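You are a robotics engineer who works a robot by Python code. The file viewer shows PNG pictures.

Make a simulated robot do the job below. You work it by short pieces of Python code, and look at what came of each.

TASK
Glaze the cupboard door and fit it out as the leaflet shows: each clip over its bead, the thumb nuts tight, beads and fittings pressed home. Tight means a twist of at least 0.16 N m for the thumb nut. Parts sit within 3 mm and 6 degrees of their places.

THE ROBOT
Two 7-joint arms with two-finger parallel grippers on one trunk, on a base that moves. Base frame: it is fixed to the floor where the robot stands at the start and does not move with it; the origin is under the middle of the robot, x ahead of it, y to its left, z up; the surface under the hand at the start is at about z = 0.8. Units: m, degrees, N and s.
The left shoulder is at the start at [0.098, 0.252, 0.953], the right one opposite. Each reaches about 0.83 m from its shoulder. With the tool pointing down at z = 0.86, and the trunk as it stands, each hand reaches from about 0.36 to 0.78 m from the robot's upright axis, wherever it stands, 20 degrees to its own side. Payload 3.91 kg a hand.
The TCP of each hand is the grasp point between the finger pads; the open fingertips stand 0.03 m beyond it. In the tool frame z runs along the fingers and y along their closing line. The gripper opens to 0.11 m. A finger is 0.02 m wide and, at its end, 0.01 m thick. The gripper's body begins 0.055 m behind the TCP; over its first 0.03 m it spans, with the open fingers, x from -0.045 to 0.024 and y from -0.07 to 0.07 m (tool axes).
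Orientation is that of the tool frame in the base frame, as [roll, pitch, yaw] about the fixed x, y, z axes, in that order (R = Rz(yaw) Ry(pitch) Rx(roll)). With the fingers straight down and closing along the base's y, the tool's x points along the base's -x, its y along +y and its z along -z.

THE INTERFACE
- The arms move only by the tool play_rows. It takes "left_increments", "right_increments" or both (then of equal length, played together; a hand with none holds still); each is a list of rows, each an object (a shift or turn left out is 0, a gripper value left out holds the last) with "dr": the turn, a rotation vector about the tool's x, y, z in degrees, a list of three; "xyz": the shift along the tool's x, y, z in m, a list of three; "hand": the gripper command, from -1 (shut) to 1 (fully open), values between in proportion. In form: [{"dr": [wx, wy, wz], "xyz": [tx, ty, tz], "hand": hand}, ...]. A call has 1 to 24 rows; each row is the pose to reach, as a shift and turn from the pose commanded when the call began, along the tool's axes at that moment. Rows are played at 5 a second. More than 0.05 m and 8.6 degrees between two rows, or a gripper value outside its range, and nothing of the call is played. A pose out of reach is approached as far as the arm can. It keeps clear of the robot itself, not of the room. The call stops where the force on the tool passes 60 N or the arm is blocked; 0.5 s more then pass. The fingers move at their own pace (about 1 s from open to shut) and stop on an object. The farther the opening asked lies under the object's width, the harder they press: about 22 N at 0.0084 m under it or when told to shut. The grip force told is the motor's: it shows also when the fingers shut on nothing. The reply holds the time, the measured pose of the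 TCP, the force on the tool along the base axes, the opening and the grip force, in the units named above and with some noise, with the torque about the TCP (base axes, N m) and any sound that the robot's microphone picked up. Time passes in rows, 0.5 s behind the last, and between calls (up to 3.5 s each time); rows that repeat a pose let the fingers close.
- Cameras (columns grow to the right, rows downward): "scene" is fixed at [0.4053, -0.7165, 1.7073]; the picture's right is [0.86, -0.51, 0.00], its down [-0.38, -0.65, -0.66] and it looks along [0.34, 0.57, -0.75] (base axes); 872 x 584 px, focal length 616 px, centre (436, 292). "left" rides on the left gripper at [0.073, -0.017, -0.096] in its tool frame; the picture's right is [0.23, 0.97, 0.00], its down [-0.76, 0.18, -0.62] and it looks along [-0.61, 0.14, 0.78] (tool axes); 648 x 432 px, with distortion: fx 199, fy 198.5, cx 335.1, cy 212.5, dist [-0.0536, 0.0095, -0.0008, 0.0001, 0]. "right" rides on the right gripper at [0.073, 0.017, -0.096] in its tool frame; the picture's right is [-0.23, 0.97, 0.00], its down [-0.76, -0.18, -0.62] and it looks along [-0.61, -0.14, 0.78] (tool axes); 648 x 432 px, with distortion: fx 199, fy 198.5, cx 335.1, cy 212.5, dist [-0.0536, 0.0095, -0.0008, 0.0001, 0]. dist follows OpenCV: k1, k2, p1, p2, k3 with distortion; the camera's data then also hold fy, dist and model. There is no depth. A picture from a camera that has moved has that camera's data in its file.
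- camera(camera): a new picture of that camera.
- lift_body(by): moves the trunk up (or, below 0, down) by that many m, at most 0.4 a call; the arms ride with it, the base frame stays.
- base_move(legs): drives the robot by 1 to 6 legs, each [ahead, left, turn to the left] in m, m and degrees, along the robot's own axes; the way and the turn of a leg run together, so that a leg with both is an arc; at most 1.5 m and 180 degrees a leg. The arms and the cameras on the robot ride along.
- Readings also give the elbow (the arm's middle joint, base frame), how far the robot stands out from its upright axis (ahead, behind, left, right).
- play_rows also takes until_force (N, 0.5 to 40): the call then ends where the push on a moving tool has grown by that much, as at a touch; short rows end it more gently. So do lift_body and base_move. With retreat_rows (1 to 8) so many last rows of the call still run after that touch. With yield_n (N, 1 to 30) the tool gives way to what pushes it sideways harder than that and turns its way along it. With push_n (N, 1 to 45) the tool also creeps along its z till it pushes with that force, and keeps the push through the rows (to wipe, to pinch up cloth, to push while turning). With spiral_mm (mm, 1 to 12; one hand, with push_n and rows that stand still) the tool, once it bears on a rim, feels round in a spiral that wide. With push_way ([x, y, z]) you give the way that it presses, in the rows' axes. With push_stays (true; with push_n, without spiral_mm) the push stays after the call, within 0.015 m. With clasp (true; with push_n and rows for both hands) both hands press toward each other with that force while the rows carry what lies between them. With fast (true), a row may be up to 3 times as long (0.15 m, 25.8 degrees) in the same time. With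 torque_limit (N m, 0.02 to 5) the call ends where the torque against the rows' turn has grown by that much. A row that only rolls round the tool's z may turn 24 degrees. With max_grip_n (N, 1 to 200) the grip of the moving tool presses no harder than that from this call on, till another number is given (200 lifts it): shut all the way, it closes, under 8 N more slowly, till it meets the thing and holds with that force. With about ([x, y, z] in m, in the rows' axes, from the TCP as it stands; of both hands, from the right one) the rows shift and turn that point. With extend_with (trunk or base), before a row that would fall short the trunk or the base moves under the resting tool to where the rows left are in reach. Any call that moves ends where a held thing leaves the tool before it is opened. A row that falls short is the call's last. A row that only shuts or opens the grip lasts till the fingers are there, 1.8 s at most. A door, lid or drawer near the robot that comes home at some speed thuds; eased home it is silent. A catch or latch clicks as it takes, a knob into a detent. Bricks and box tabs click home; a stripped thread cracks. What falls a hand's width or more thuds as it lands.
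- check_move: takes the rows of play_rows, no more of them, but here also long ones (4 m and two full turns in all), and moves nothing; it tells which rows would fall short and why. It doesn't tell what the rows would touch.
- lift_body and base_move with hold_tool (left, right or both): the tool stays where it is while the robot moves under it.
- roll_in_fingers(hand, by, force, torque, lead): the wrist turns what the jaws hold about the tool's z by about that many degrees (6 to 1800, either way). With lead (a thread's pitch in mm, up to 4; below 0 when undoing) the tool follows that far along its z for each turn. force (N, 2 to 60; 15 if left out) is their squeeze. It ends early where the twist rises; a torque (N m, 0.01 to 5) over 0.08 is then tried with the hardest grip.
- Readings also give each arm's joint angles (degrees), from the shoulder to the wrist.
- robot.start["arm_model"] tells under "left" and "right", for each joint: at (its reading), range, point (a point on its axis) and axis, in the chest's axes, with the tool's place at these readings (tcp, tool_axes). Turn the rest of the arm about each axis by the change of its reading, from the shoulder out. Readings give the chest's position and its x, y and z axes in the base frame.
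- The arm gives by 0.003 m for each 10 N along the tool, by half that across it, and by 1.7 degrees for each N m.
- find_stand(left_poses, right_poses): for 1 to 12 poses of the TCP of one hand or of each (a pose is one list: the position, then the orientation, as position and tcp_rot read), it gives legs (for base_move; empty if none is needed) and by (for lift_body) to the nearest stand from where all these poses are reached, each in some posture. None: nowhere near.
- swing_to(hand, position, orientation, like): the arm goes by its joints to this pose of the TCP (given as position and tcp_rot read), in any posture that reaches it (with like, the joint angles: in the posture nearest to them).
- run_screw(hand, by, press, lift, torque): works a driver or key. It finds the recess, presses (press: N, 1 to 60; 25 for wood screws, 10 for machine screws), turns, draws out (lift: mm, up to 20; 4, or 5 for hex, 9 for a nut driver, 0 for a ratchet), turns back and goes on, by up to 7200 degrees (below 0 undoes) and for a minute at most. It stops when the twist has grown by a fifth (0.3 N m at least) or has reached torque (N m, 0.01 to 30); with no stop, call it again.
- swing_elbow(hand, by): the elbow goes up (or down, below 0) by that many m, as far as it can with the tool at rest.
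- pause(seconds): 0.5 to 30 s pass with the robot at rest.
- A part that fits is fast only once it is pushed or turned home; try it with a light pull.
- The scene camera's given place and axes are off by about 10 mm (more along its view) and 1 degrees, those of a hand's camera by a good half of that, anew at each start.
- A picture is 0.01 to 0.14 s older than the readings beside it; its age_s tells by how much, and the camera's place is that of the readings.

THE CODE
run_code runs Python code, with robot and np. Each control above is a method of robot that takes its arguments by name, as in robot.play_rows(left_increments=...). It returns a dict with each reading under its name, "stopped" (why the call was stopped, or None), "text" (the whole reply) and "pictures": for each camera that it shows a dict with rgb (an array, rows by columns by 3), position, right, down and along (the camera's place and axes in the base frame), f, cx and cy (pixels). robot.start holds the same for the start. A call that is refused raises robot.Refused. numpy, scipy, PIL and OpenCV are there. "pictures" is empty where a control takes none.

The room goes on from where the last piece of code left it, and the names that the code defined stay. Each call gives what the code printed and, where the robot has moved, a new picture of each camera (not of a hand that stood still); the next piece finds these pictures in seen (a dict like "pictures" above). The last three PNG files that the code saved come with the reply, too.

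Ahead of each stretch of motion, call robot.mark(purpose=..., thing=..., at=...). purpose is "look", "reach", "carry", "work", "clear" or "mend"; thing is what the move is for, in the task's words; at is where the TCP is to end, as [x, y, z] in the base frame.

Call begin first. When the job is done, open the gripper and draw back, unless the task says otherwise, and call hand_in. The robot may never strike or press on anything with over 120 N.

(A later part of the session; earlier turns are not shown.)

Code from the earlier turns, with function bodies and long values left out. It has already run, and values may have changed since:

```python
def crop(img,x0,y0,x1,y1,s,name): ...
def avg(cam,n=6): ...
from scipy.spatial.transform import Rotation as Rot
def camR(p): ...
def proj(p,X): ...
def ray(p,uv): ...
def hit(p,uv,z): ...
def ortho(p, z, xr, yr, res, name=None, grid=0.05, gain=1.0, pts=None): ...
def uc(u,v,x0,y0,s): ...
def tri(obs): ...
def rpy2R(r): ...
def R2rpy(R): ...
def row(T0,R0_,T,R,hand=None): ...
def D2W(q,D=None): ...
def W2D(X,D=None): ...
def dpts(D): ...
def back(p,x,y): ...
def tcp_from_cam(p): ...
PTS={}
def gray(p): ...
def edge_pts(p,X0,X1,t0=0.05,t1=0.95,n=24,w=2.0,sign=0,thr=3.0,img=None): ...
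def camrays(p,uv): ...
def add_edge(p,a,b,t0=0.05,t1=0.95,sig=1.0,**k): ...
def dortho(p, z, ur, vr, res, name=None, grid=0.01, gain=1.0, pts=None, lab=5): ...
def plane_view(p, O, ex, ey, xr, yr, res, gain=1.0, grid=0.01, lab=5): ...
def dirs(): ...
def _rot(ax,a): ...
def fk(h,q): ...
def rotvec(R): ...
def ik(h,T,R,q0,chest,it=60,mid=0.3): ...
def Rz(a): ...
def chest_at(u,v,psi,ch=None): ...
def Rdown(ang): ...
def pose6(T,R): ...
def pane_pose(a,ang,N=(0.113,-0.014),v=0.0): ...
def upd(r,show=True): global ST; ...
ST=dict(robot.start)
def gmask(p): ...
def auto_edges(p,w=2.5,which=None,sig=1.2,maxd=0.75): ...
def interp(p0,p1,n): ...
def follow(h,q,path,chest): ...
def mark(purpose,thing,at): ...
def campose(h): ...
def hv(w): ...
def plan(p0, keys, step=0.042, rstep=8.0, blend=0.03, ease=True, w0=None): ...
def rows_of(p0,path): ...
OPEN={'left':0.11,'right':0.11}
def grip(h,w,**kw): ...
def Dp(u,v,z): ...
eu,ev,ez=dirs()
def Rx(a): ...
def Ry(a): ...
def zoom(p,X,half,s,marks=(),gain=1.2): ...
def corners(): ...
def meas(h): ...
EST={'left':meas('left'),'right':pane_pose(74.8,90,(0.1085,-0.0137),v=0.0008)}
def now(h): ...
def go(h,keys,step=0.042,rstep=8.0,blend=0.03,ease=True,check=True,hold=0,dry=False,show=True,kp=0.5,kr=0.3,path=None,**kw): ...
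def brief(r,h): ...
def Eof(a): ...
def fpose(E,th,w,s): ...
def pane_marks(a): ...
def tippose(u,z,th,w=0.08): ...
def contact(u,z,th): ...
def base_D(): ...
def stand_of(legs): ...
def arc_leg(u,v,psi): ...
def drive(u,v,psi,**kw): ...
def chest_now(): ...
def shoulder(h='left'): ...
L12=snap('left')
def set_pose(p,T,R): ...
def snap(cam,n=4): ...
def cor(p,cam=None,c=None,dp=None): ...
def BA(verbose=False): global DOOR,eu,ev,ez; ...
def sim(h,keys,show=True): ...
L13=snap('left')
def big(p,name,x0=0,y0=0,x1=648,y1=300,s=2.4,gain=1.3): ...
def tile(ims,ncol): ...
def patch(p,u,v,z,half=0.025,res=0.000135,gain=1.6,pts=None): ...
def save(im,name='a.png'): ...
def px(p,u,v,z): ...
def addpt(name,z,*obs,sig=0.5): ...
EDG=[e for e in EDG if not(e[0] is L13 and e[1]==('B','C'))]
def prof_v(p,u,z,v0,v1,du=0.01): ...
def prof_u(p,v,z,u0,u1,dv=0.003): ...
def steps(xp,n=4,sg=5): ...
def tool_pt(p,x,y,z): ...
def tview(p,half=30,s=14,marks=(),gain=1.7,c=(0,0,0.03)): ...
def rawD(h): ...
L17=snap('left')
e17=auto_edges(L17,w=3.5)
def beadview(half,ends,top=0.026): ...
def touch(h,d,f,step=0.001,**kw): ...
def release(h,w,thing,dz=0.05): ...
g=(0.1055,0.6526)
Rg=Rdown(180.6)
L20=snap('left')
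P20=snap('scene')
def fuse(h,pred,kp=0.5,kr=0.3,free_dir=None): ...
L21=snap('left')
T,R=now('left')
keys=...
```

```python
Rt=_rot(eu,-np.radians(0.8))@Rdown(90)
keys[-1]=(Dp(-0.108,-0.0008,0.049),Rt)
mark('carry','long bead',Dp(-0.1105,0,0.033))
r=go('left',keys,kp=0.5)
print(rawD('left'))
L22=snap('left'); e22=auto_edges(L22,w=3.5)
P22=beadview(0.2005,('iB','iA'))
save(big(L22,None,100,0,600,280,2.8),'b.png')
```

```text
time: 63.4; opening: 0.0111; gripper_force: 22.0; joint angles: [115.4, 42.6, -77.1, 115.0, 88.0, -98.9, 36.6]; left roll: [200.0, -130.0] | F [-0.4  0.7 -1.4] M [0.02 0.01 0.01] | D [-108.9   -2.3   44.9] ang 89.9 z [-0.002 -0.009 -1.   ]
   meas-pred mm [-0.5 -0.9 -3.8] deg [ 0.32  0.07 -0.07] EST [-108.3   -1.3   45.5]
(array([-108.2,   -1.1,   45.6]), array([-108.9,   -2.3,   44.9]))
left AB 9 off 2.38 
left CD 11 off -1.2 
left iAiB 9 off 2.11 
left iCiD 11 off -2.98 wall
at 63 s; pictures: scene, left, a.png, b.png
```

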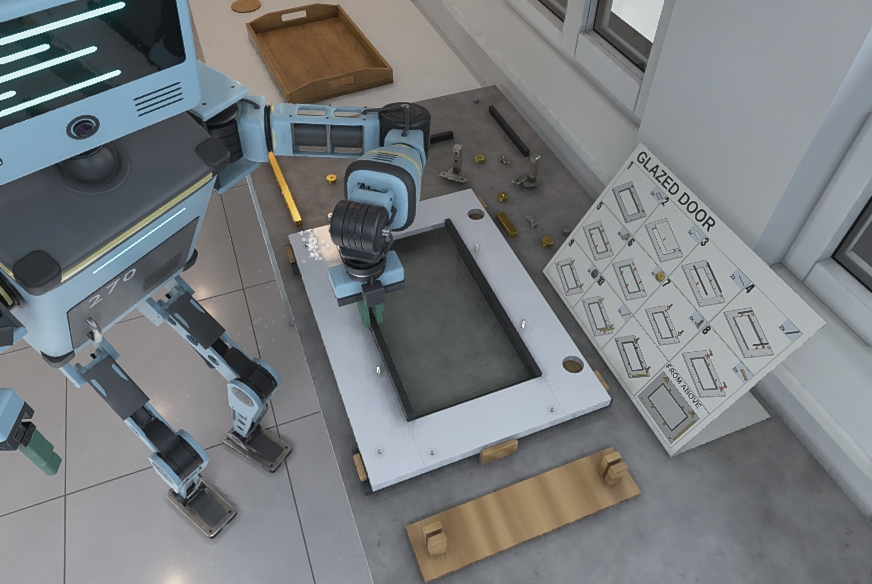

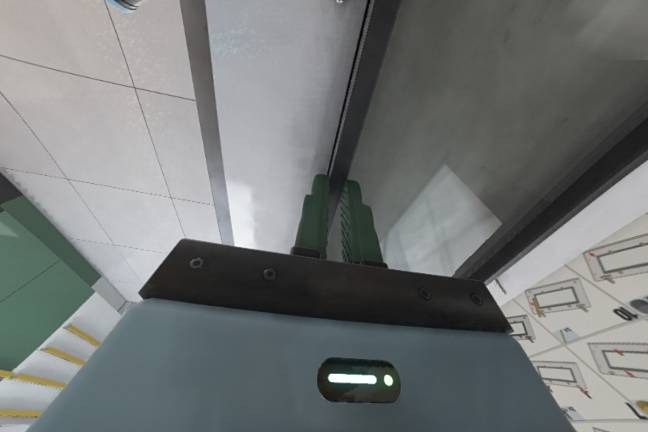

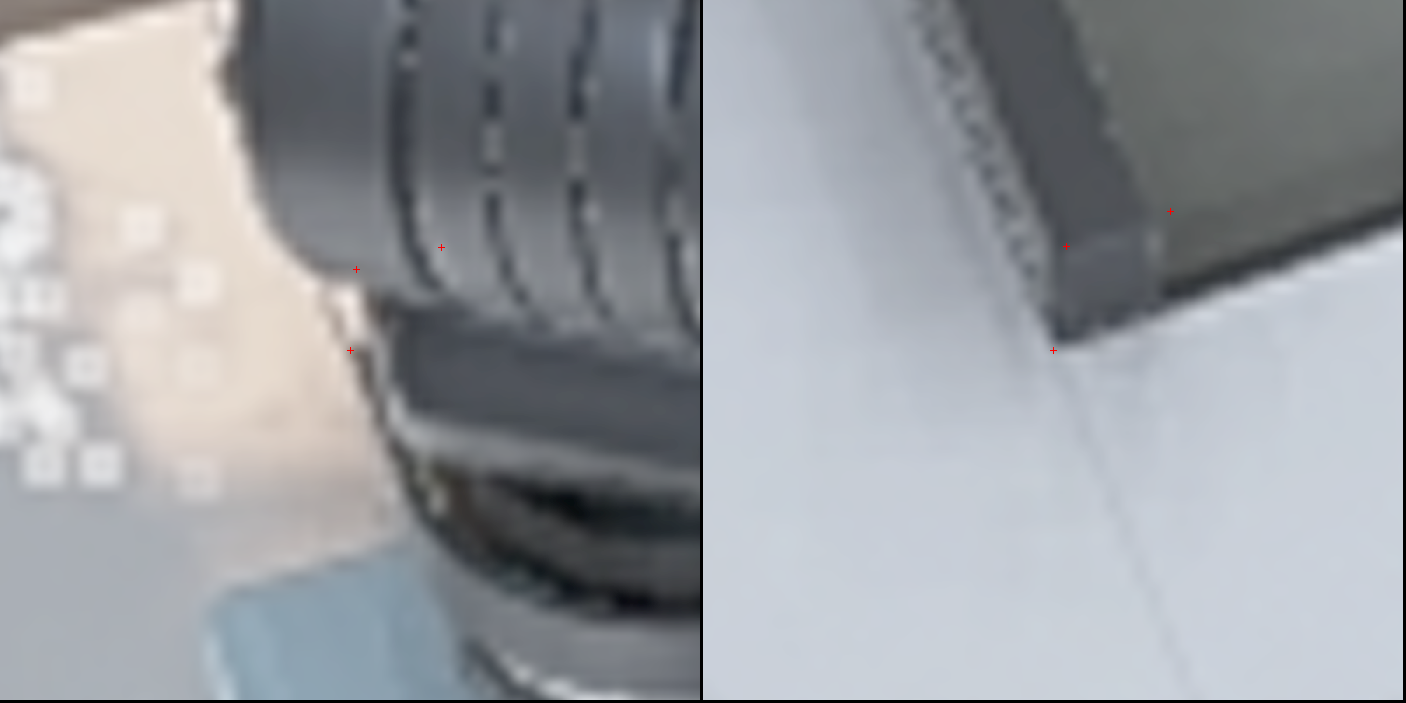

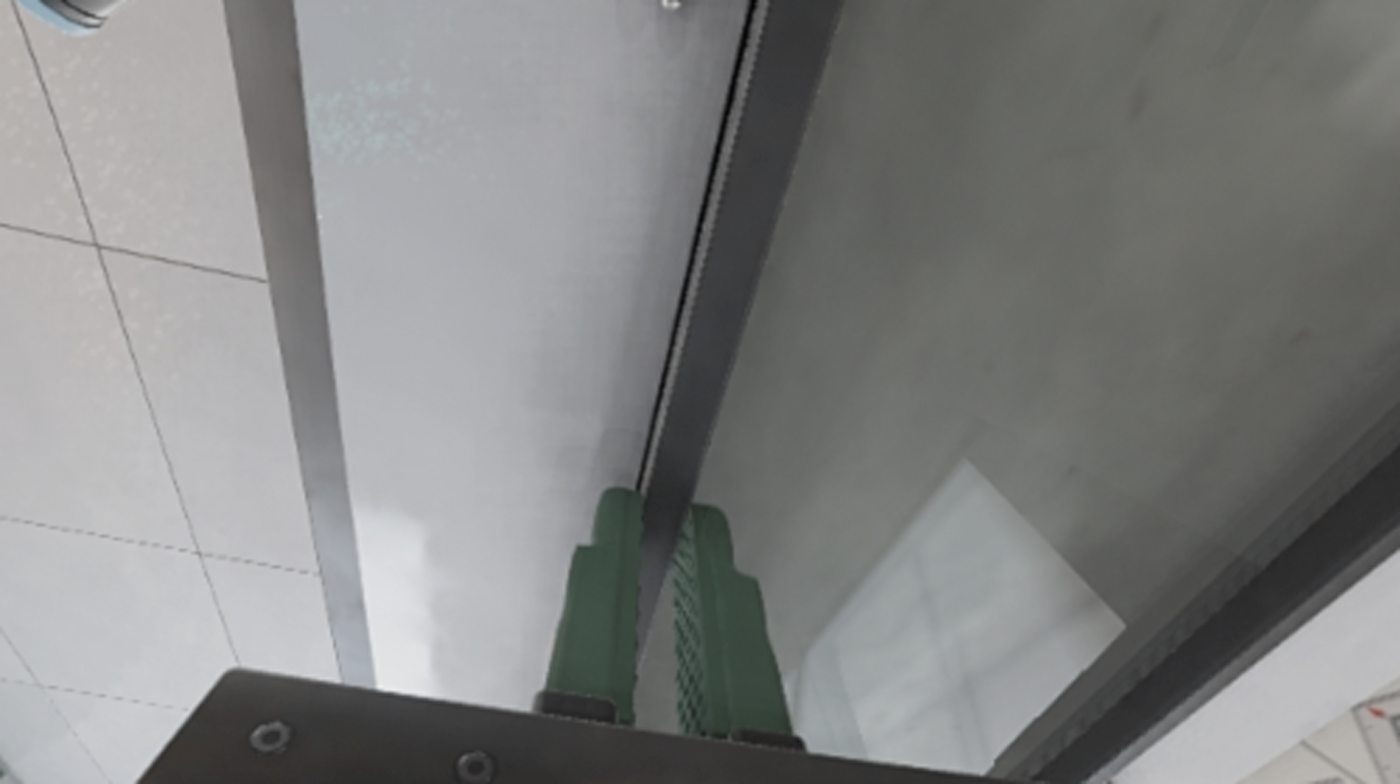

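```python
print(ST['chest position'])
Rb=Rdown(90); Rt=_rot(eu,-np.radians(0.9))@Rb; Rh=_rot(eu,-np.radians(0.45))@Rb
path=[(Dp(-0.108,-0.001,0.0432),Rt,None),(Dp(-0.108,0.0005,0.042),Rt,None),(Dp(-0.108,0.002,0.0415),Rt,None),(Dp(-0.1082,0.002,0.040),Rh,None),(Dp(-0.1085,0.0015,0.038),Rb,None),(Dp(-0.1091,0.0008,0.036),Rb,None),(Dp(-0.1093,0.0006,0.0335),Rb,None),(Dp(-0.1093,0.0006,0.031),Rb,None),(Dp(-0.1093,0.0006,0.029),Rb,None)]
r=go('left',[],path=path,until_force=7.0,kp=0.0,kr=0.0)
print(rawD('left'))
P23=beadview(0.2005,('iB','iA'))
```

```text
[0.3297, 0.2126, 1.0626]
time: 65.8; opening: 0.0111; gripper_force: 21.9; joint angles: [114.1, 42.7, -77.7, 115.3, 86.8, -98.4, 36.8]; left roll: [200.0, -130.0]; heard: snap; stopped in row 9 (left hand): the force on the tool changed by as much as was asked; the commanded pose now lies on the row's line, as far along as the tool got | F [-1.2 -0.  -0.3] M [0.01 0.03 0.  ] | D [-110.5   -0.5   34.2] ang 90.0 z [ 0.    -0.002 -1.   ]
   meas-pred mm [-0.4 -0.6  0.1] deg [-0.07 -0.01  0.04] EST [-109.3    0.6   33.6]
(array([-108.9,    0.5,   33.1]), array([-110.5,   -0.5,   34.2]))
at 66 s; pictures: scene, left, a.png
```

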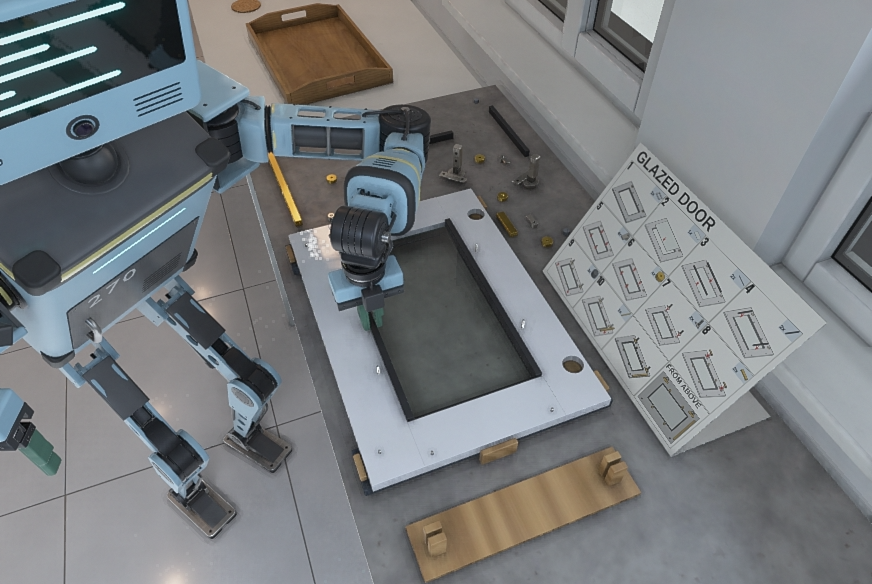

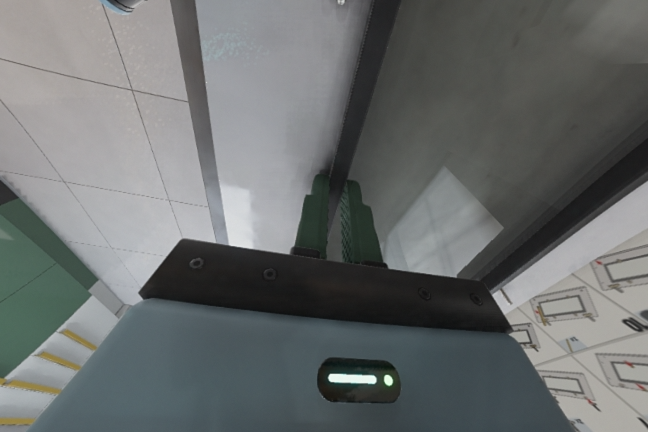

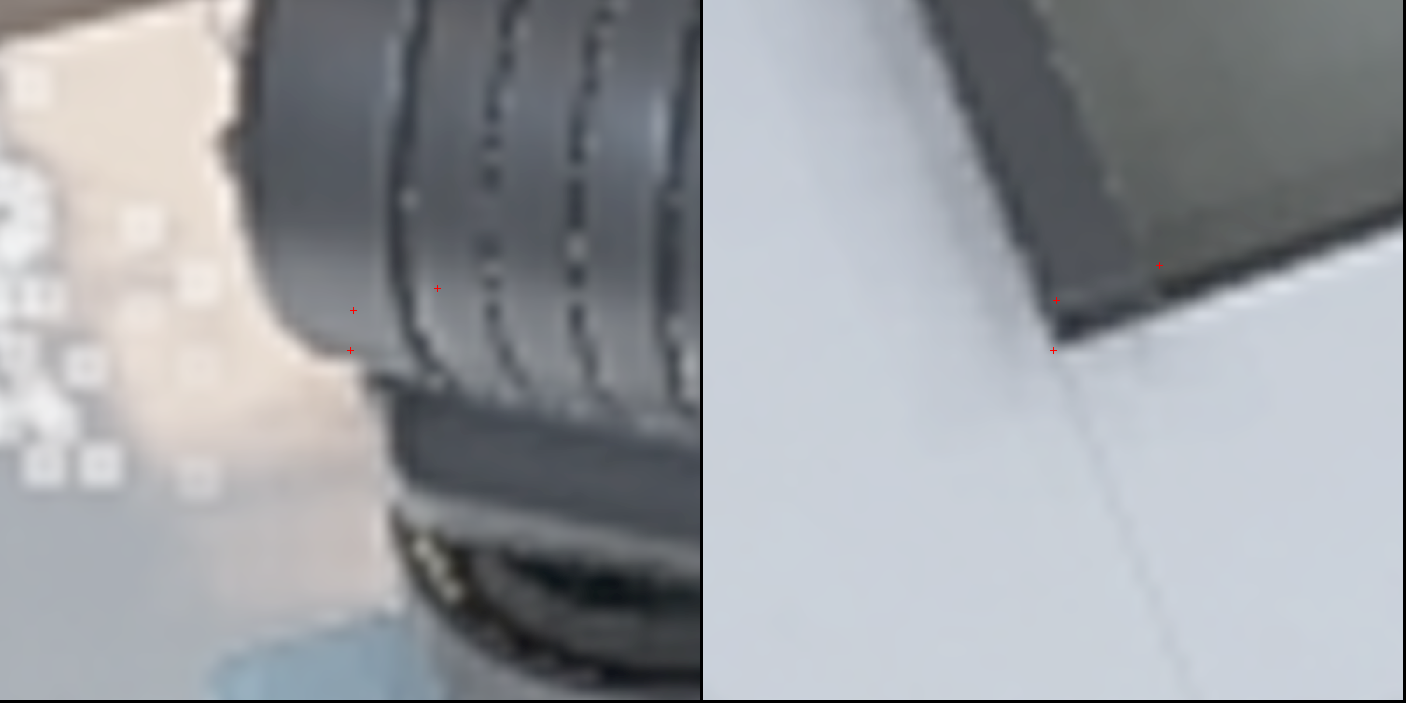

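```python
def pulltest(h,thing,d=0.0028):
    mark('work',thing,now(h)[0]+ez*d); z0=W2D(meas(h)[0])[2]
    T,R=now(h); r=go(h,[],path=[(T+ez*d*0.6,R,None),(T+ez*d,R,None),(T+ez*d,R,None)],until_force=6.0,kp=0.0,kr=0.0,check=False)
    F=r.get('left_mean force') or r.get('mean force') or r[h+'_contact_force']
    print('pull: rose %.1f mm'%((W2D(meas(h)[0])[2]-z0)*1000),F); return r
L23=snap('left')
r=pulltest('left','long bead'); print([k for k in r.keys()])
```

```text
time: 66.9; opening: 0.0111; gripper_force: 21.9; joint angles: [114.0, 42.7, -77.6, 115.3, 86.8, -98.4, 36.7]; left roll: [200.0, -130.0]; stopped in row 3 (left hand): the force on the tool changed by as much as was asked; the commanded pose now lies on the row's line, as far along as the tool got | F [-0.3 -0.4 -0.5] M [-0.04  0.03  0.02] | D [-110.5   -0.5   34.2] ang 90.0 z [ 0.    -0.002 -1.   ]
   meas-pred mm [-0.4 -0.6  0.1] deg [-0.07  0.    0.03] EST [-109.3    0.6   33.6]
pull: rose -0.0 mm [-0.4, -0.3, -0.5]
['stopped', 'text', 'time', 'left_position', 'left_tcp_rot', 'left_contact_force', 'left_wrist_torque', 'left_opening', 'left_gripper_force', 'left_joint angles', 'left_elbow', 'right_position', 'right_tcp_rot', 'right_contact_force', 'right_wrist_torque', 'right_opening', 'right_gripper_force', 'right_joint angles', 'right_elbow', "left joints allow a turn about the tool's z of", 'trunk travel left (down, up)', 'robot x, y, heading', 'stands out', 'chest position', 'chest axes', 'stopped in row 3 (left hand)', 'pictures']
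at 67 s; pictures: scene
```

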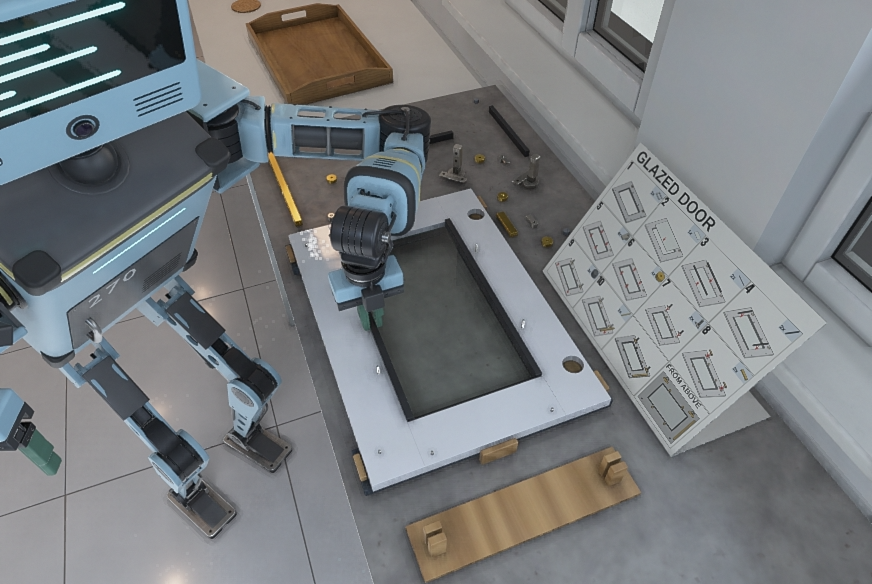

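```python
EDG+=[e for e in e17 if e[1] in (('A','B'),('C','D'),('iA','iB'))]+[e for e in e22 if e[1] in (('A','B'),('C','D'),('iA','iB'))]+auto_edges(L23,w=3.5,which=['AB','CD'])
BA()
def truepose(p):
    q=cor(p); q0=cor(p,dp=np.zeros(6)); T,R=p['tcp']; Q=camR(q).T@camR(q0)
    return q['position']+Q@(T-q0['position']),Q@R
for p in (L17,L22,L23): print((W2D(p['tcp'][0])*1000).round(1),(W2D(truepose(p)[0])*1000).round(1),np.degrees(p['dp'][3:]).round(2))
for k in ('SB1n','SB1f','nut2','clip2'): print(k,(W2D(PTS[k])*1000).round(1))
print('SB1',steps(prof_u(L13,0.519,-0.0222,0.035,0.06),3),steps(prof_u(L13,0.519,-0.0222,0.24,0.265),2),[steps(prof_v(L13,u,-0.0222,0.505,0.535),2) for u in (0.15,0.23)])
release('left',0.024,'long bead')
T,R=now('left')
g=(0.1498,0.5197); Rg=Rdown(180)
mark('reach','short bead',Dp(*g,0.004))
keys=[(T+ez*0.055,R,0.028),(Dp(0.04,0.22,0.11),Rdown(128)),(Dp(0.12,0.45,0.10),Rdown(172)),(Dp(*g,0.045),Rg),(Dp(*g,0.028),Rg)]
r=go('left',keys,blend=0.02,kp=0.5)
print(rawD('left'))
L24=snap('left')
print('SB1',[steps(prof_v(L24,u,-0.0222,0.505,0.535,0.004)) for u in (0.08,0.13)],steps(prof_u(L24,0.519,-0.0222,0.04,0.06),3))
```

```text
left AB 6 off 2.5 
left CD 9 off -0.18 
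scene [ 2.9  9.7 25.4] [-0.04  0.24  0.7 ] sd [2.1 2.  1.6] [0.1  0.11 0.1 ]
left [ 1.1 -2.9 -3.5] [-0.03 -0.07  0.15] sd [0.5 0.6 0.9] [0.1  0.08 0.09]
right [ 0.7 -1.2  1.1] [ 0.06 -0.14 -0.29] sd [0.6 0.6 0.8] [0.1  0.12 0.09]
door [ 0.7682 -0.0993 -0.1766  0.8369  0.1978  0.2799  0.1166  0.2015] -10.12 sd [0.0005 0.0006 0.0017 0.0009 0.0003 0.0003 0.0002 0.0003]
[106.9  -0.6  48. ] [107.1  -0.5  47.9] [0.01 0.05 0.  ]
[-108.8   -1.3   46. ] [-109.4   -1.3   45.9] [ 0.05 -0.13 -0.05]
[-109.9    0.6   34. ] [-110.4    0.5   34.2] [-0.02 -0.06  0.  ]
SB1n [ 46.2 513.4 -22.5]
SB1f [251.8 513.2 -21.8]
nut2 [277.1 408.7 -29.2]
clip2 [ 62.9 360.1 -28.8]
SB1 [(38.4, -4.7), (41.8, -12.6), (46.7, 3.6)] [(245.3, 0.5), (253.2, 5.7)] [[(513.3, -4.4), (525.4, 6.0)], [(513.1, -6.2), (525.7, 6.7)]]
time: 67.5; mean force: [-0.43, -0.03, -0.17]; opening: 0.0242; gripper_force: 0.0; joint angles: [114.0, 42.7, -77.6, 115.3, 86.8, -98.4, 36.7]; left roll: [200.0, -130.0] | F [-0.1 -0.3  0.4] M [-0.02 -0.02  0.02] | D [-111.1   -0.5   34.6] ang 90.0 z [ 0.    -0.002 -1.   ]
time: 71.5; opening: 0.0281; gripper_force: 0.0; joint angles: [116.7, 124.6, -87.5, 102.4, 93.0, -86.9, 32.9]; left roll: [200.0, -140.0] | F [-0.2 -0.1 -0.3] M [-0.01  0.04 -0.02] | D [147.2 520.3  27.1] ang -179.9 z [-0.003 -0.    -1.   ]
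   meas-pred mm [-2.2 -0.2 -2. ] deg [0.   0.25 0.05] EST [147.9 519.6  26.4]
(array([148. , 518.6,  24.9]), array([147.2, 520.3,  27.1]))
SB1 [[(510.3, -4.6), (512.8, 6.7), (529.8, 4.5), (532.5, 2.9)], [(509.6, -3.3), (524.3, -2.3), (525.9, 7.5), (530.4, 2.5)]] [(41.0, 47.4), (45.9, -23.1), (47.4, 2.3)]
at 72 s; pictures: scene, left
```

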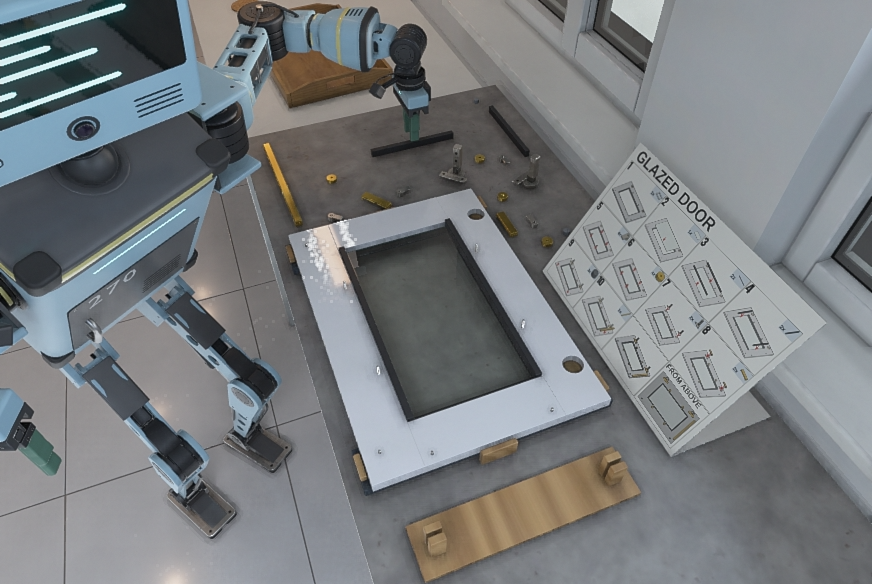

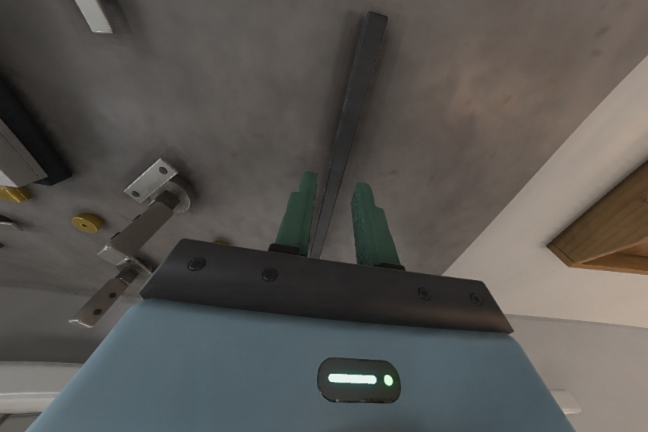

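```python
def grasp(h,T,R,w1=0.02,step=0.012,**kw):
    p=plan(now(h),[(T,R,w1)],step=step,w0=OPEN[h])
    return go(h,[],path=p+[(T,R,0.0)],**kw)
r=grasp('left',Dp(0.1493,0.5195,0.0042),Rdown(180)); print(rawD('left'))
L25=snap('left'); print(steps(prof_u(L25,0.519,-0.0222,0.047,0.06),3))
T,R=now('left')
Rb=Rdown(180); Rt=_rot(ev,np.radians(1.3))@Rb
keys=[(T+ez*0.09,R),(Dp(0.06,0.30,0.11),Rb),(Dp(0.0,-0.14,0.095),Rb),(Dp(-0.0008,-0.192,0.075),Rt),(Dp(-0.0008,-0.193,0.055),Rt)]
go('left',keys+[(Dp(0,-0.196,0.03),Rb)],dry=True)
mark('carry','short bead',Dp(0,-0.1955,0.033))
r=go('left',keys); print(rawD('left'))
L26=snap('left'); e26=auto_edges(L26,w=3.5)
P26=beadview(0.1032,('iA','iD'))
save(big(L26,None,100,0,600,280,2.8),'b.png')
```

```text
time: 72.9; opening: 0.0112; gripper_force: 22.3; joint angles: [117.7, 124.0, -91.2, 101.9, 91.9, -84.0, 32.9]; left roll: [200.0, -140.0] | F [-0.8  0.3  0.9] M [-0.02  0.03  0.  ] | D [150.2 518.5   4.4] ang -180.0 z [-0.002 -0.    -1.   ]
   meas-pred mm [ 0.7 -0.8  0.3] deg [-0.02  0.17  0.  ] EST [149.7 519.1   4.4]
(array([149.9, 518.8,   4.6]), array([150.2, 518.5,   4.4]))
[(47.5, 4.9), (53.4, 0.5), (55.9, -0.7)]
22 rows: every row is in reach
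time: 77.7; opening: 0.0112; gripper_force: 21.7; joint angles: [121.6, 11.6, -77.9, 42.8, 81.5, -97.1, 85.9]; left roll: [250.0, -80.0] | F [0.3 0.2 0. ] M [-0.    0.01 -0.01] | D [  -1.4 -191.8   56.8] ang -179.9 z [-0.019 -0.002 -1.   ]
   meas-pred mm [0.3 0.8 1.1] deg [-0.08 -0.16  0.09] EST [  -0.6 -192.6   55.6]
(array([   0.4, -192.6,   55.3]), array([  -1.4, -191.8,   56.8]))
left BC 12 off 0.45 
left DA 16 off 0.52 
left iBiC 16 off 0.52 wall
left iDiA 17 off 0.02
at 78 s; pictures: scene, left, a.png, b.png
```

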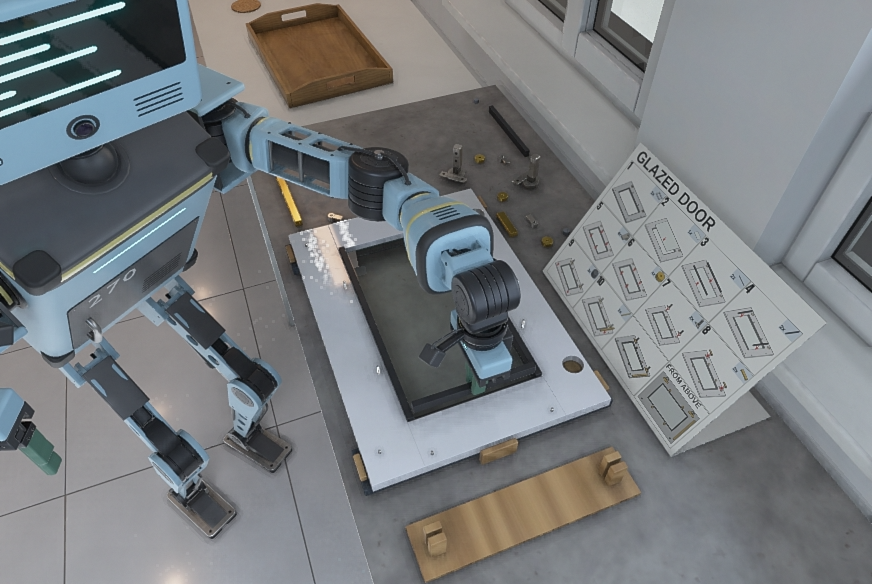

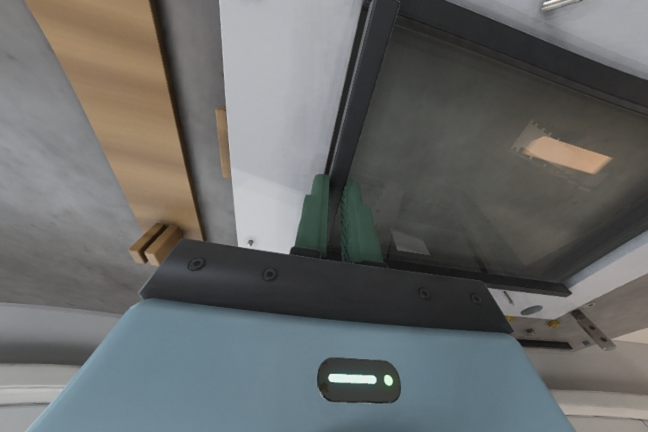

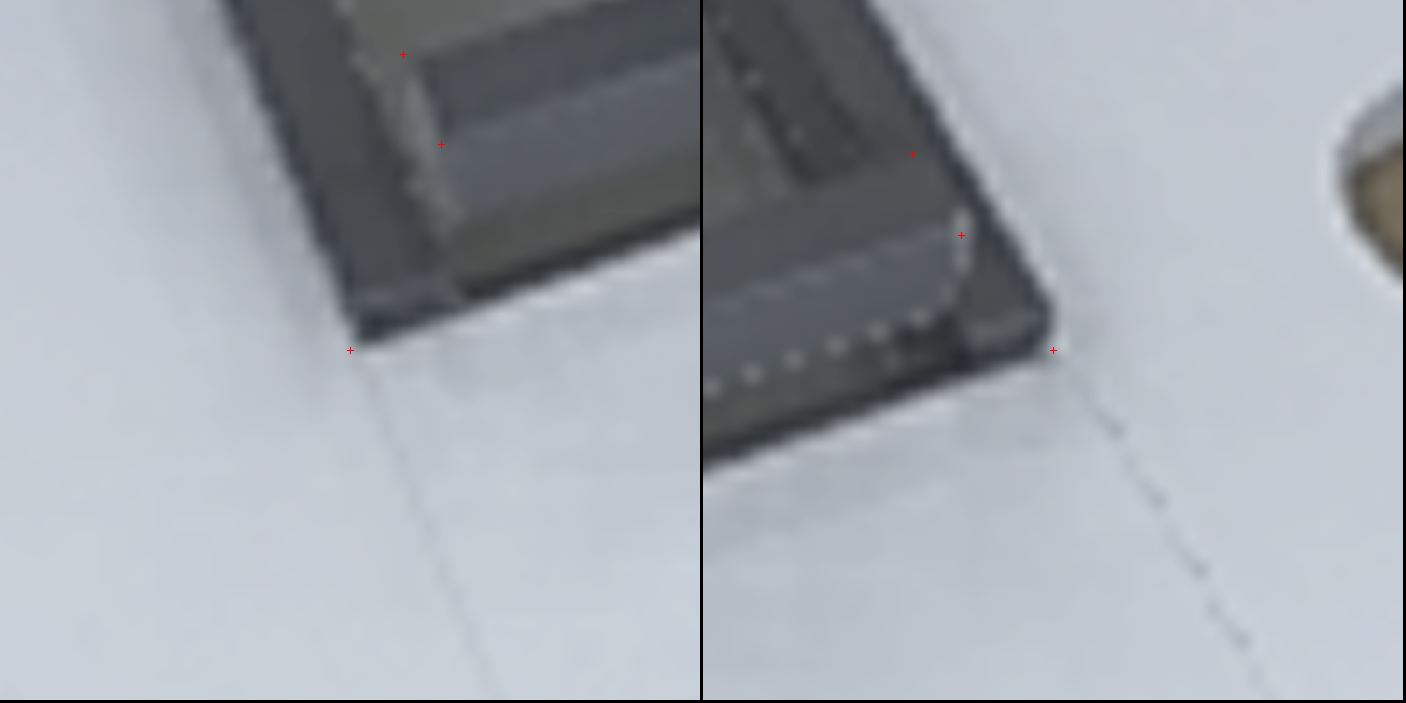

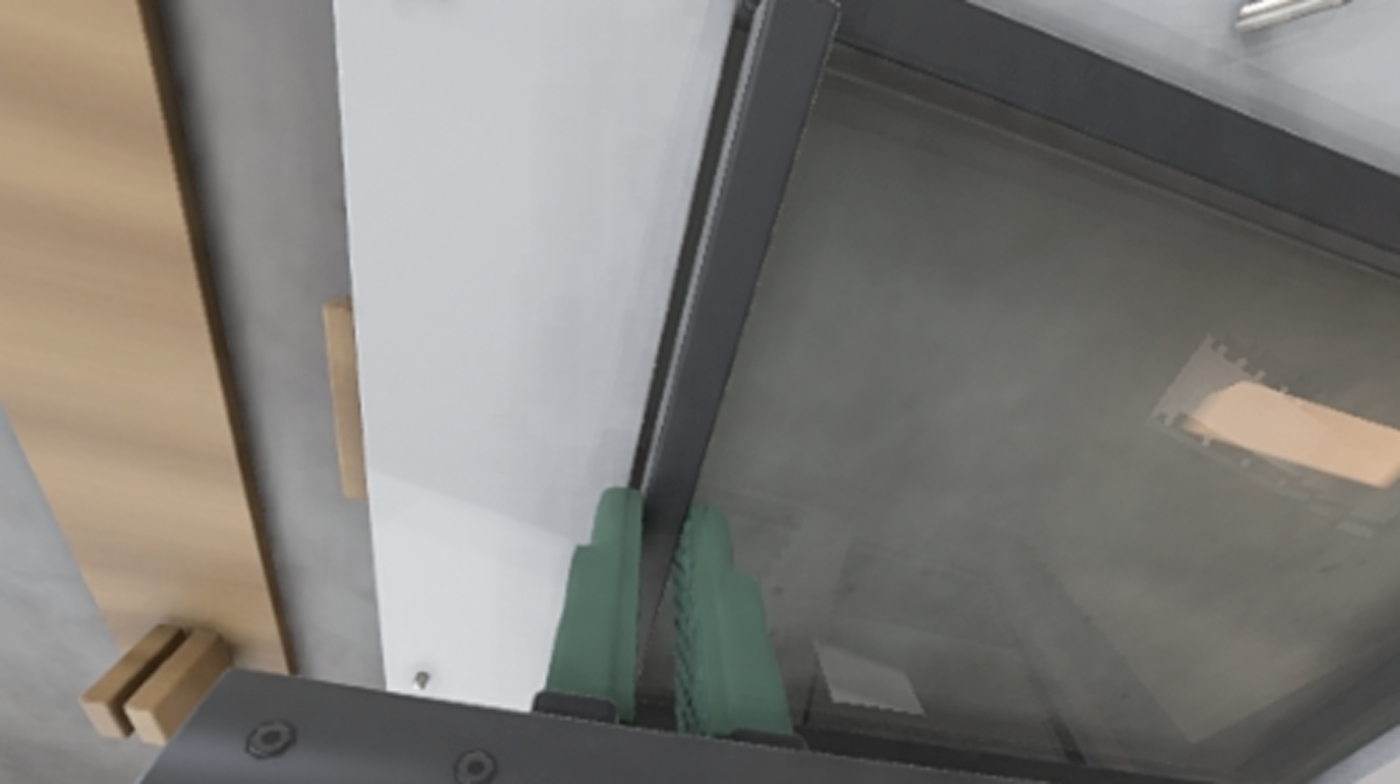

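```python
Rh=_rot(ev,np.radians(0.6))@Rb
path=[(Dp(-0.0005,-0.193,0.0525),Rt,None),(Dp(0.0,-0.193,0.050),Rt,None),(Dp(0.0018,-0.193,0.0485),Rt,None),(Dp(0.0015,-0.193,0.046),Rh,None),(Dp(0.0007,-0.1933,0.0425),Rb,None),(Dp(0.0002,-0.1943,0.039),Rb,None),(Dp(0,-0.195,0.036),Rb,None),(Dp(0,-0.1952,0.0335),Rb,None),(Dp(0,-0.1952,0.031),Rb,None),(Dp(0,-0.1952,0.0285),Rb,None)]
r=go('left',[],path=path,until_force=7.0,kp=0.0,kr=0.0)
print(rawD('left'))
if 'snap' in r['text']: r=pulltest('left','short bead',0.0035)
P27=beadview(0.1032,('iA','iD'))
```

```text
time: 80.6; opening: 0.0112; gripper_force: 21.7; joint angles: [119.6, 11.2, -78.3, 42.6, 79.8, -95.1, 85.9]; left roll: [250.0, -90.0]; heard: snap; stopped in row 10 (left hand): the force on the tool changed by as much as was asked; the commanded pose now lies on the row's line, as far along as the tool got | F [0.3 0.5 1.3] M [-0.01  0.02 -0.01] | D [  -0.2 -193.6   34.8] ang -179.9 z [-0.002 -0.002 -1.   ]
   meas-pred mm [-0.3  1.1 -0.1] deg [-0.07  0.18  0.06] EST [   0.  -195.1   34.3]
(array([  -0.4, -194.5,   33.6]), array([  -0.2, -193.6,   34.8]))
time: 81.8; opening: 0.0112; gripper_force: 21.8; joint angles: [119.6, 11.1, -78.2, 42.5, 79.6, -95.2, 85.8]; left roll: [250.0, -90.0]; stopped in row 3 (left hand): the force on the tool changed by as much as was asked; the commanded pose now lies on the row's line, as far along as the tool got | F [ 0.1  0.6 -0.7] M [ 0.01  0.01 -0.02] | D [  -0.2 -193.6   34.9] ang -179.9 z [-0.002 -0.    -1.   ]
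   meas-pred mm [-0.3  1.1 -0. ] deg [0.02 0.19 0.07] EST [   0.  -195.1   34.3]
pull: rose 0.1 mm [0.2, 0.6, -0.7]
at 82 s; pictures: scene, left, a.png
```

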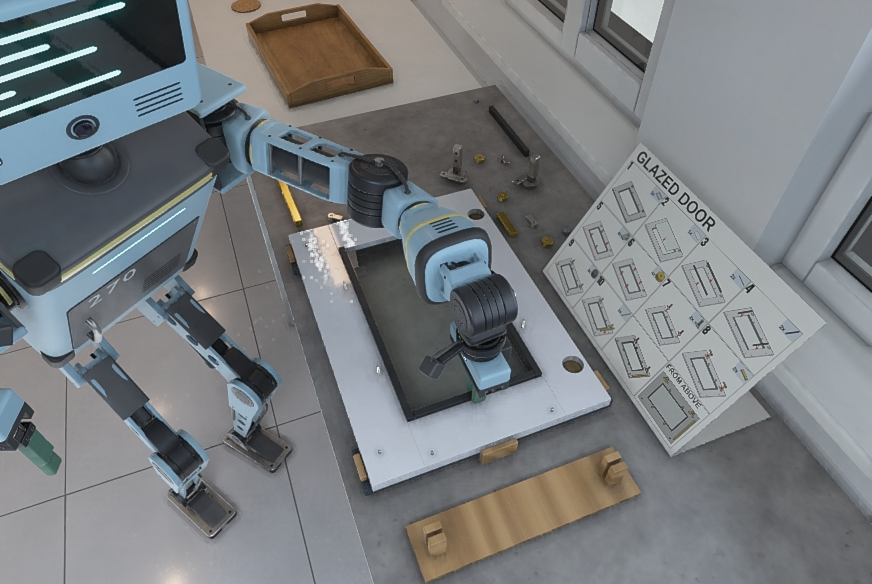

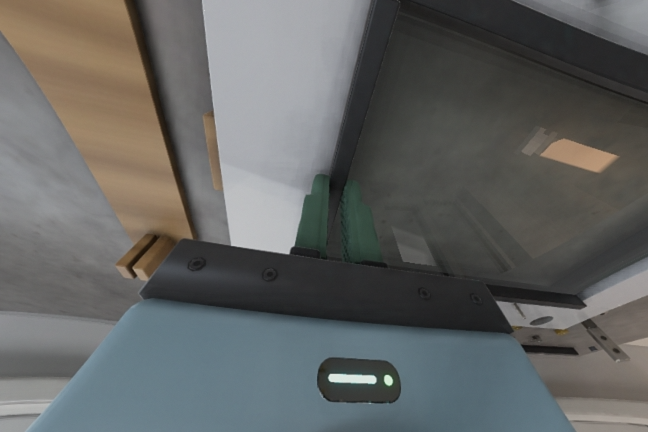

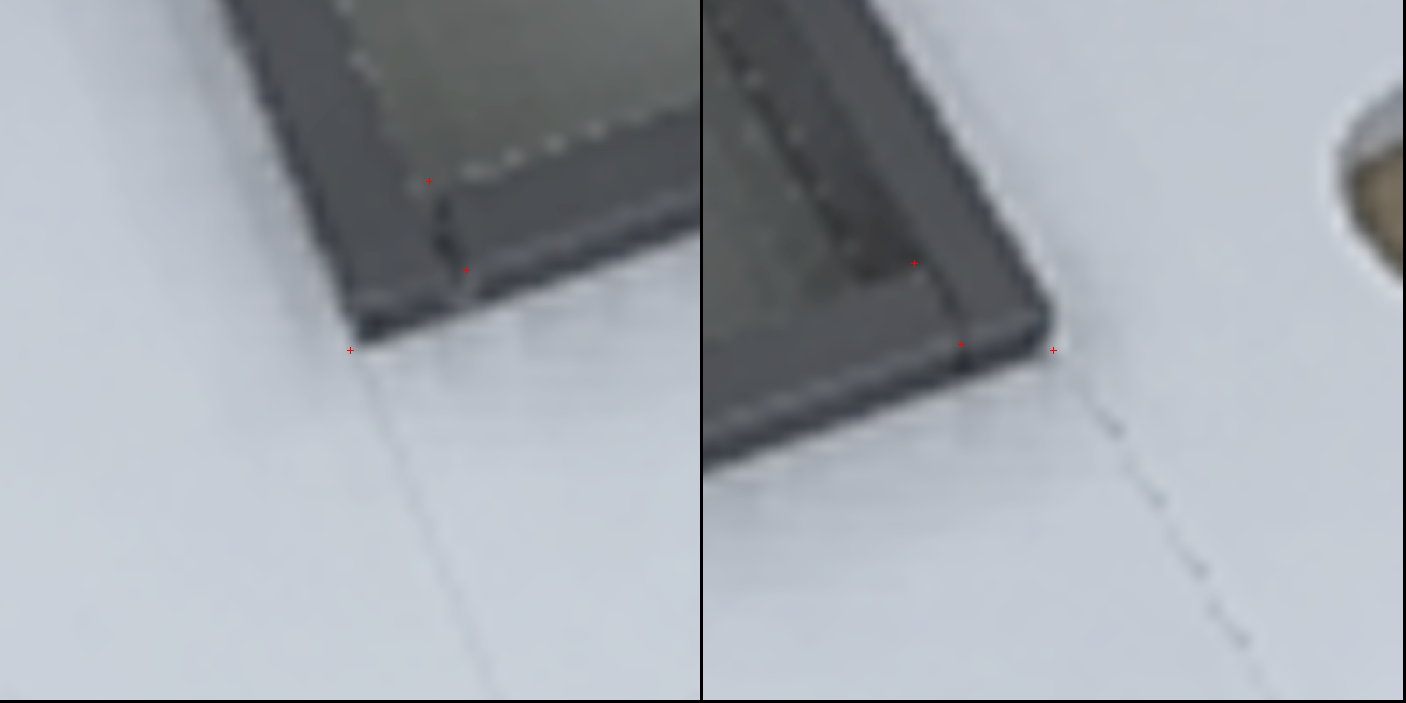

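```python
EDG+=[e for e in e26 if e[1] in (('B','C'),('D','A'),('iD','iA'),('iB','iC'))]
save(tile([patch(p,u,v,-0.0222) for p in (P27,L12) for u,v in [(0.385,0.385),(0.385,0.48),(0.385,0.58)]],3))
for p in (P27,L12):
    print([steps(prof_u(p,v,-0.0222,0.365,0.41,0.01),3) for v in (0.41,0.48,0.55)],steps(prof_v(p,0.387,-0.0222,0.365,0.395,0.003),3),steps(prof_v(p,0.387,-0.0222,0.57,0.60,0.003),3))
T,R=now('left')
for tl in (8,10,11,12,14):
    Rg=_rot(ev,-np.radians(tl))@Rdown(270); tip=Dp(0.387,0.483,-0.0262); Tg=tip-Rg[:,2]*0.03
    keys=[(T+ez*0.055,R),(Dp(0.12,0.15,0.13),Rdown(205)),(Dp(0.27,0.40,0.125),_rot(ev,-np.radians(tl*0.8))@Rdown(255)),(Tg-Rg[:,2]*0.06,Rg),(Tg,Rg)]
    print(tl); go('left',keys,dry=True)
```

```text
[[(369.7, -8.3), (381.5, 4.3), (392.1, 9.6)], [(369.6, -9.5), (381.3, 3.6), (392.1, 9.8)], [(369.6, -9.6), (381.2, 4.0), (391.7, 10.4)]] [(374.0, -5.0), (381.9, 3.9), (387.2, 0.2)] [(574.4, 0.6), (577.7, -0.6), (588.0, 6.9)]
[[(368.9, 1.1), (382.0, 2.1), (391.5, 5.4)], [(368.1, 1.1), (381.5, 1.8), (391.1, 7.0)], [(367.7, 1.2), (381.1, 2.5), (391.4, 7.5)]] [(368.6, -0.8), (380.0, -8.3), (391.7, 0.8)] [(581.7, 1.1), (587.9, 7.1), (589.3, -50.5)]
8
23 rows: every row is in reach
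10
23 rows: every row is in reach
11
23 rows: every row is in reach
12
23 rows: every row is in reach
14
23 rows: every row is in reach
at 82 s; pictures: scene, a.png
```

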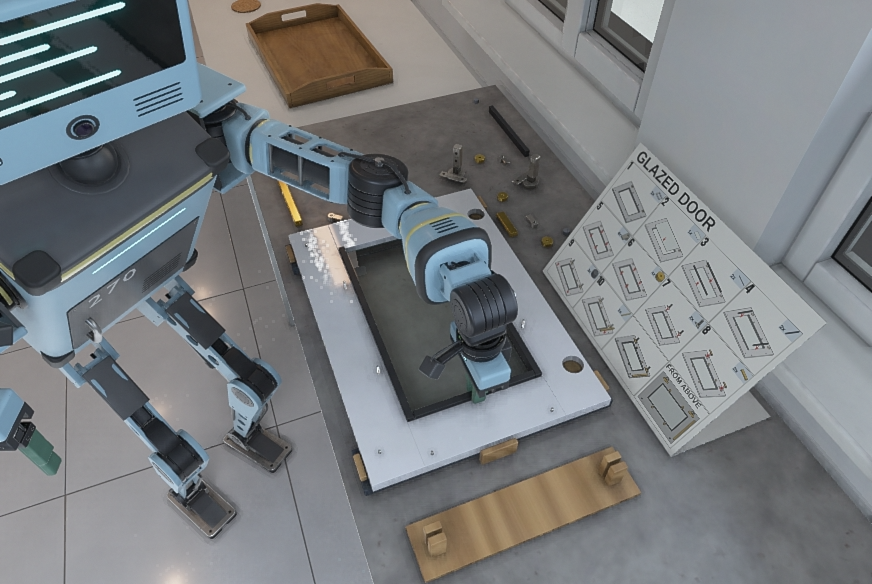

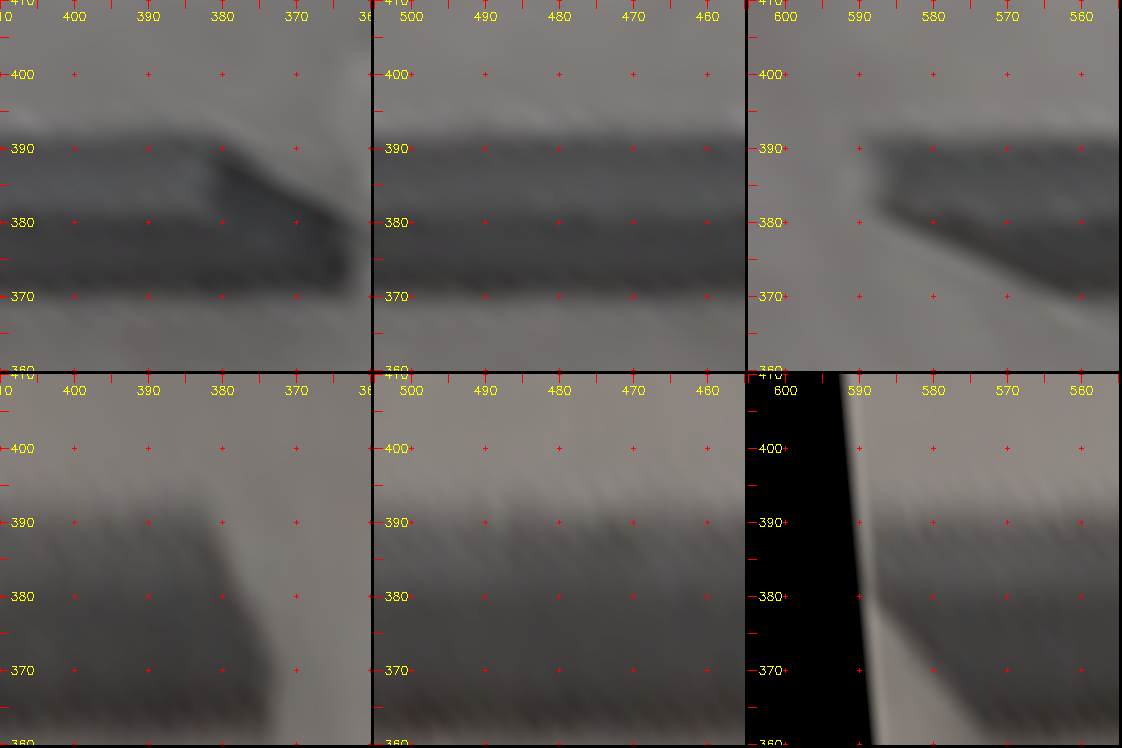

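```python
T,R=now('left')
def sb2keys(tl):
    Rg=_rot(ev,-np.radians(tl))@Rdown(90); tip=Dp(0.3863,0.4846,-0.0264); Tg=tip-Rg[:,2]*0.03
    return [(T+ez*0.055,R,0.03),(Dp(0.10,0.15,0.13),Rdown(145)),(Dp(0.28,0.43,0.125),_rot(ev,-np.radians(tl))@Rdown(98)),(Tg-Rg[:,2]*0.05,Rg),(Tg-Rg[:,2]*0.026,Rg),(Tg,Rg)]
for tl in (4,5,6,7,8):
    print(tl); go('left',sb2keys(tl),dry=True)
```

```text
4
24 rows: left hand would fall short: row 23, 24 (row 23: the arm is stretched; short by 0.03 m and 0.0 degrees; no clear posture reaches the last pose from here; it does with the base 0.071 m ahead and 0.071 to the left; it does with the tool turned by [17.0, -25.0, 1.0] degrees about the base axes; with extend_with the robot looks for a place from which the rows are in reach)
5
24 rows: left hand would fall short: row 23, 24 (row 23: the arm is stretched; short by 0.014 m and 0.0 degrees; no clear posture reaches the last pose from here; it does with the base 0.071 m ahead and 0.071 to the left; it does with the tool turned by [17.0, -25.0, 2.0] degrees about the base axes; with extend_with the robot looks for a place from which the rows are in reach)
6
24 rows: left hand would fall short: row 24 (row 24: the arm is stretched; short by 0.008 m and 0.0 degrees; the last pose is in reach with the trunk moved by -0.05 m; with extend_with the robot looks for a place from which the rows are in reach)
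7
24 rows: every row is in reach
8
24 rows: every row is in reach
at 82 s; pictures: scene
```

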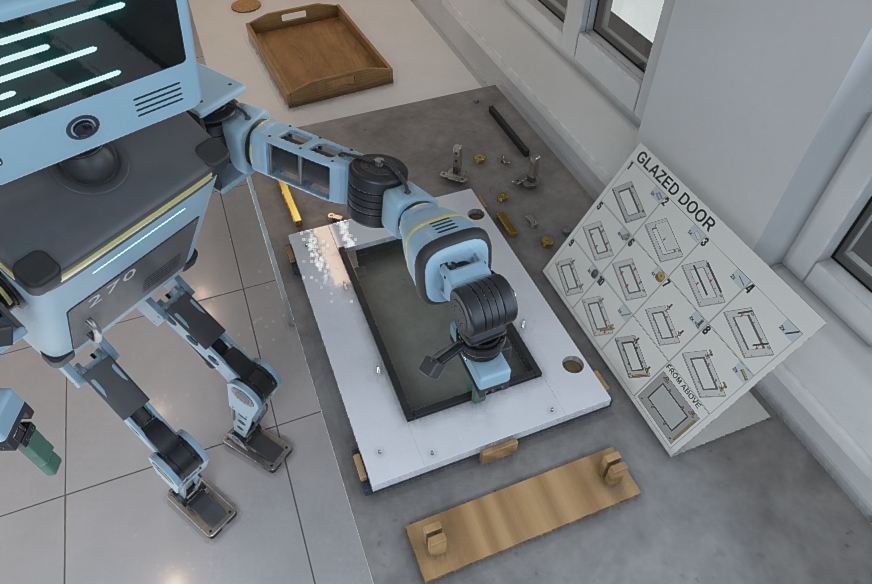

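```python
ims=[dortho(p,-0.038,(0.36,0.86),(0.3,0.6),0.0007,None,gain=1.2) for p in (P27,L12,L24)]
save(tile(ims,3))
for p in (P27,L12,L24): print(W2D(cor(p)['position']).round(4),steps(prof_u(p,0.62 if p is P27 else 0.33 if p is L12 else 0.78,-0.038,0.40,0.9,0.01),9,15))
save(big(L12,None,400,0,648,330,4),'b.png')
```

```text
[-0.2428 -0.6635  0.845 ] [(452.1, 4.6), (468.6, 1.5), (500.8, 4.2), (691.8, -2.1), (722.5, 3.2), (813.5, -3.3), (829.4, -2.2), (859.7, -13.4), (867.6, 8.1)]
[-0.2076  0.1143  0.4444] [(452.1, 2.7), (464.2, -1.1), (472.1, 1.2), (579.9, 3.5), (641.9, 1.4), (832.5, -2.4), (853.0, 1.3), (865.8, 1.5), (896.1, -0.8)]
[0.071  0.5021 0.1235] [(405.1, -0.9), (417.1, -0.7), (447.9, 3.2), (461.1, 0.7), (482.4, 1.0), (494.1, 0.9), (677.2, -3.7), (831.2, 1.7), (845.6, 8.3)]
at 82 s; pictures: a.png, b.png
```

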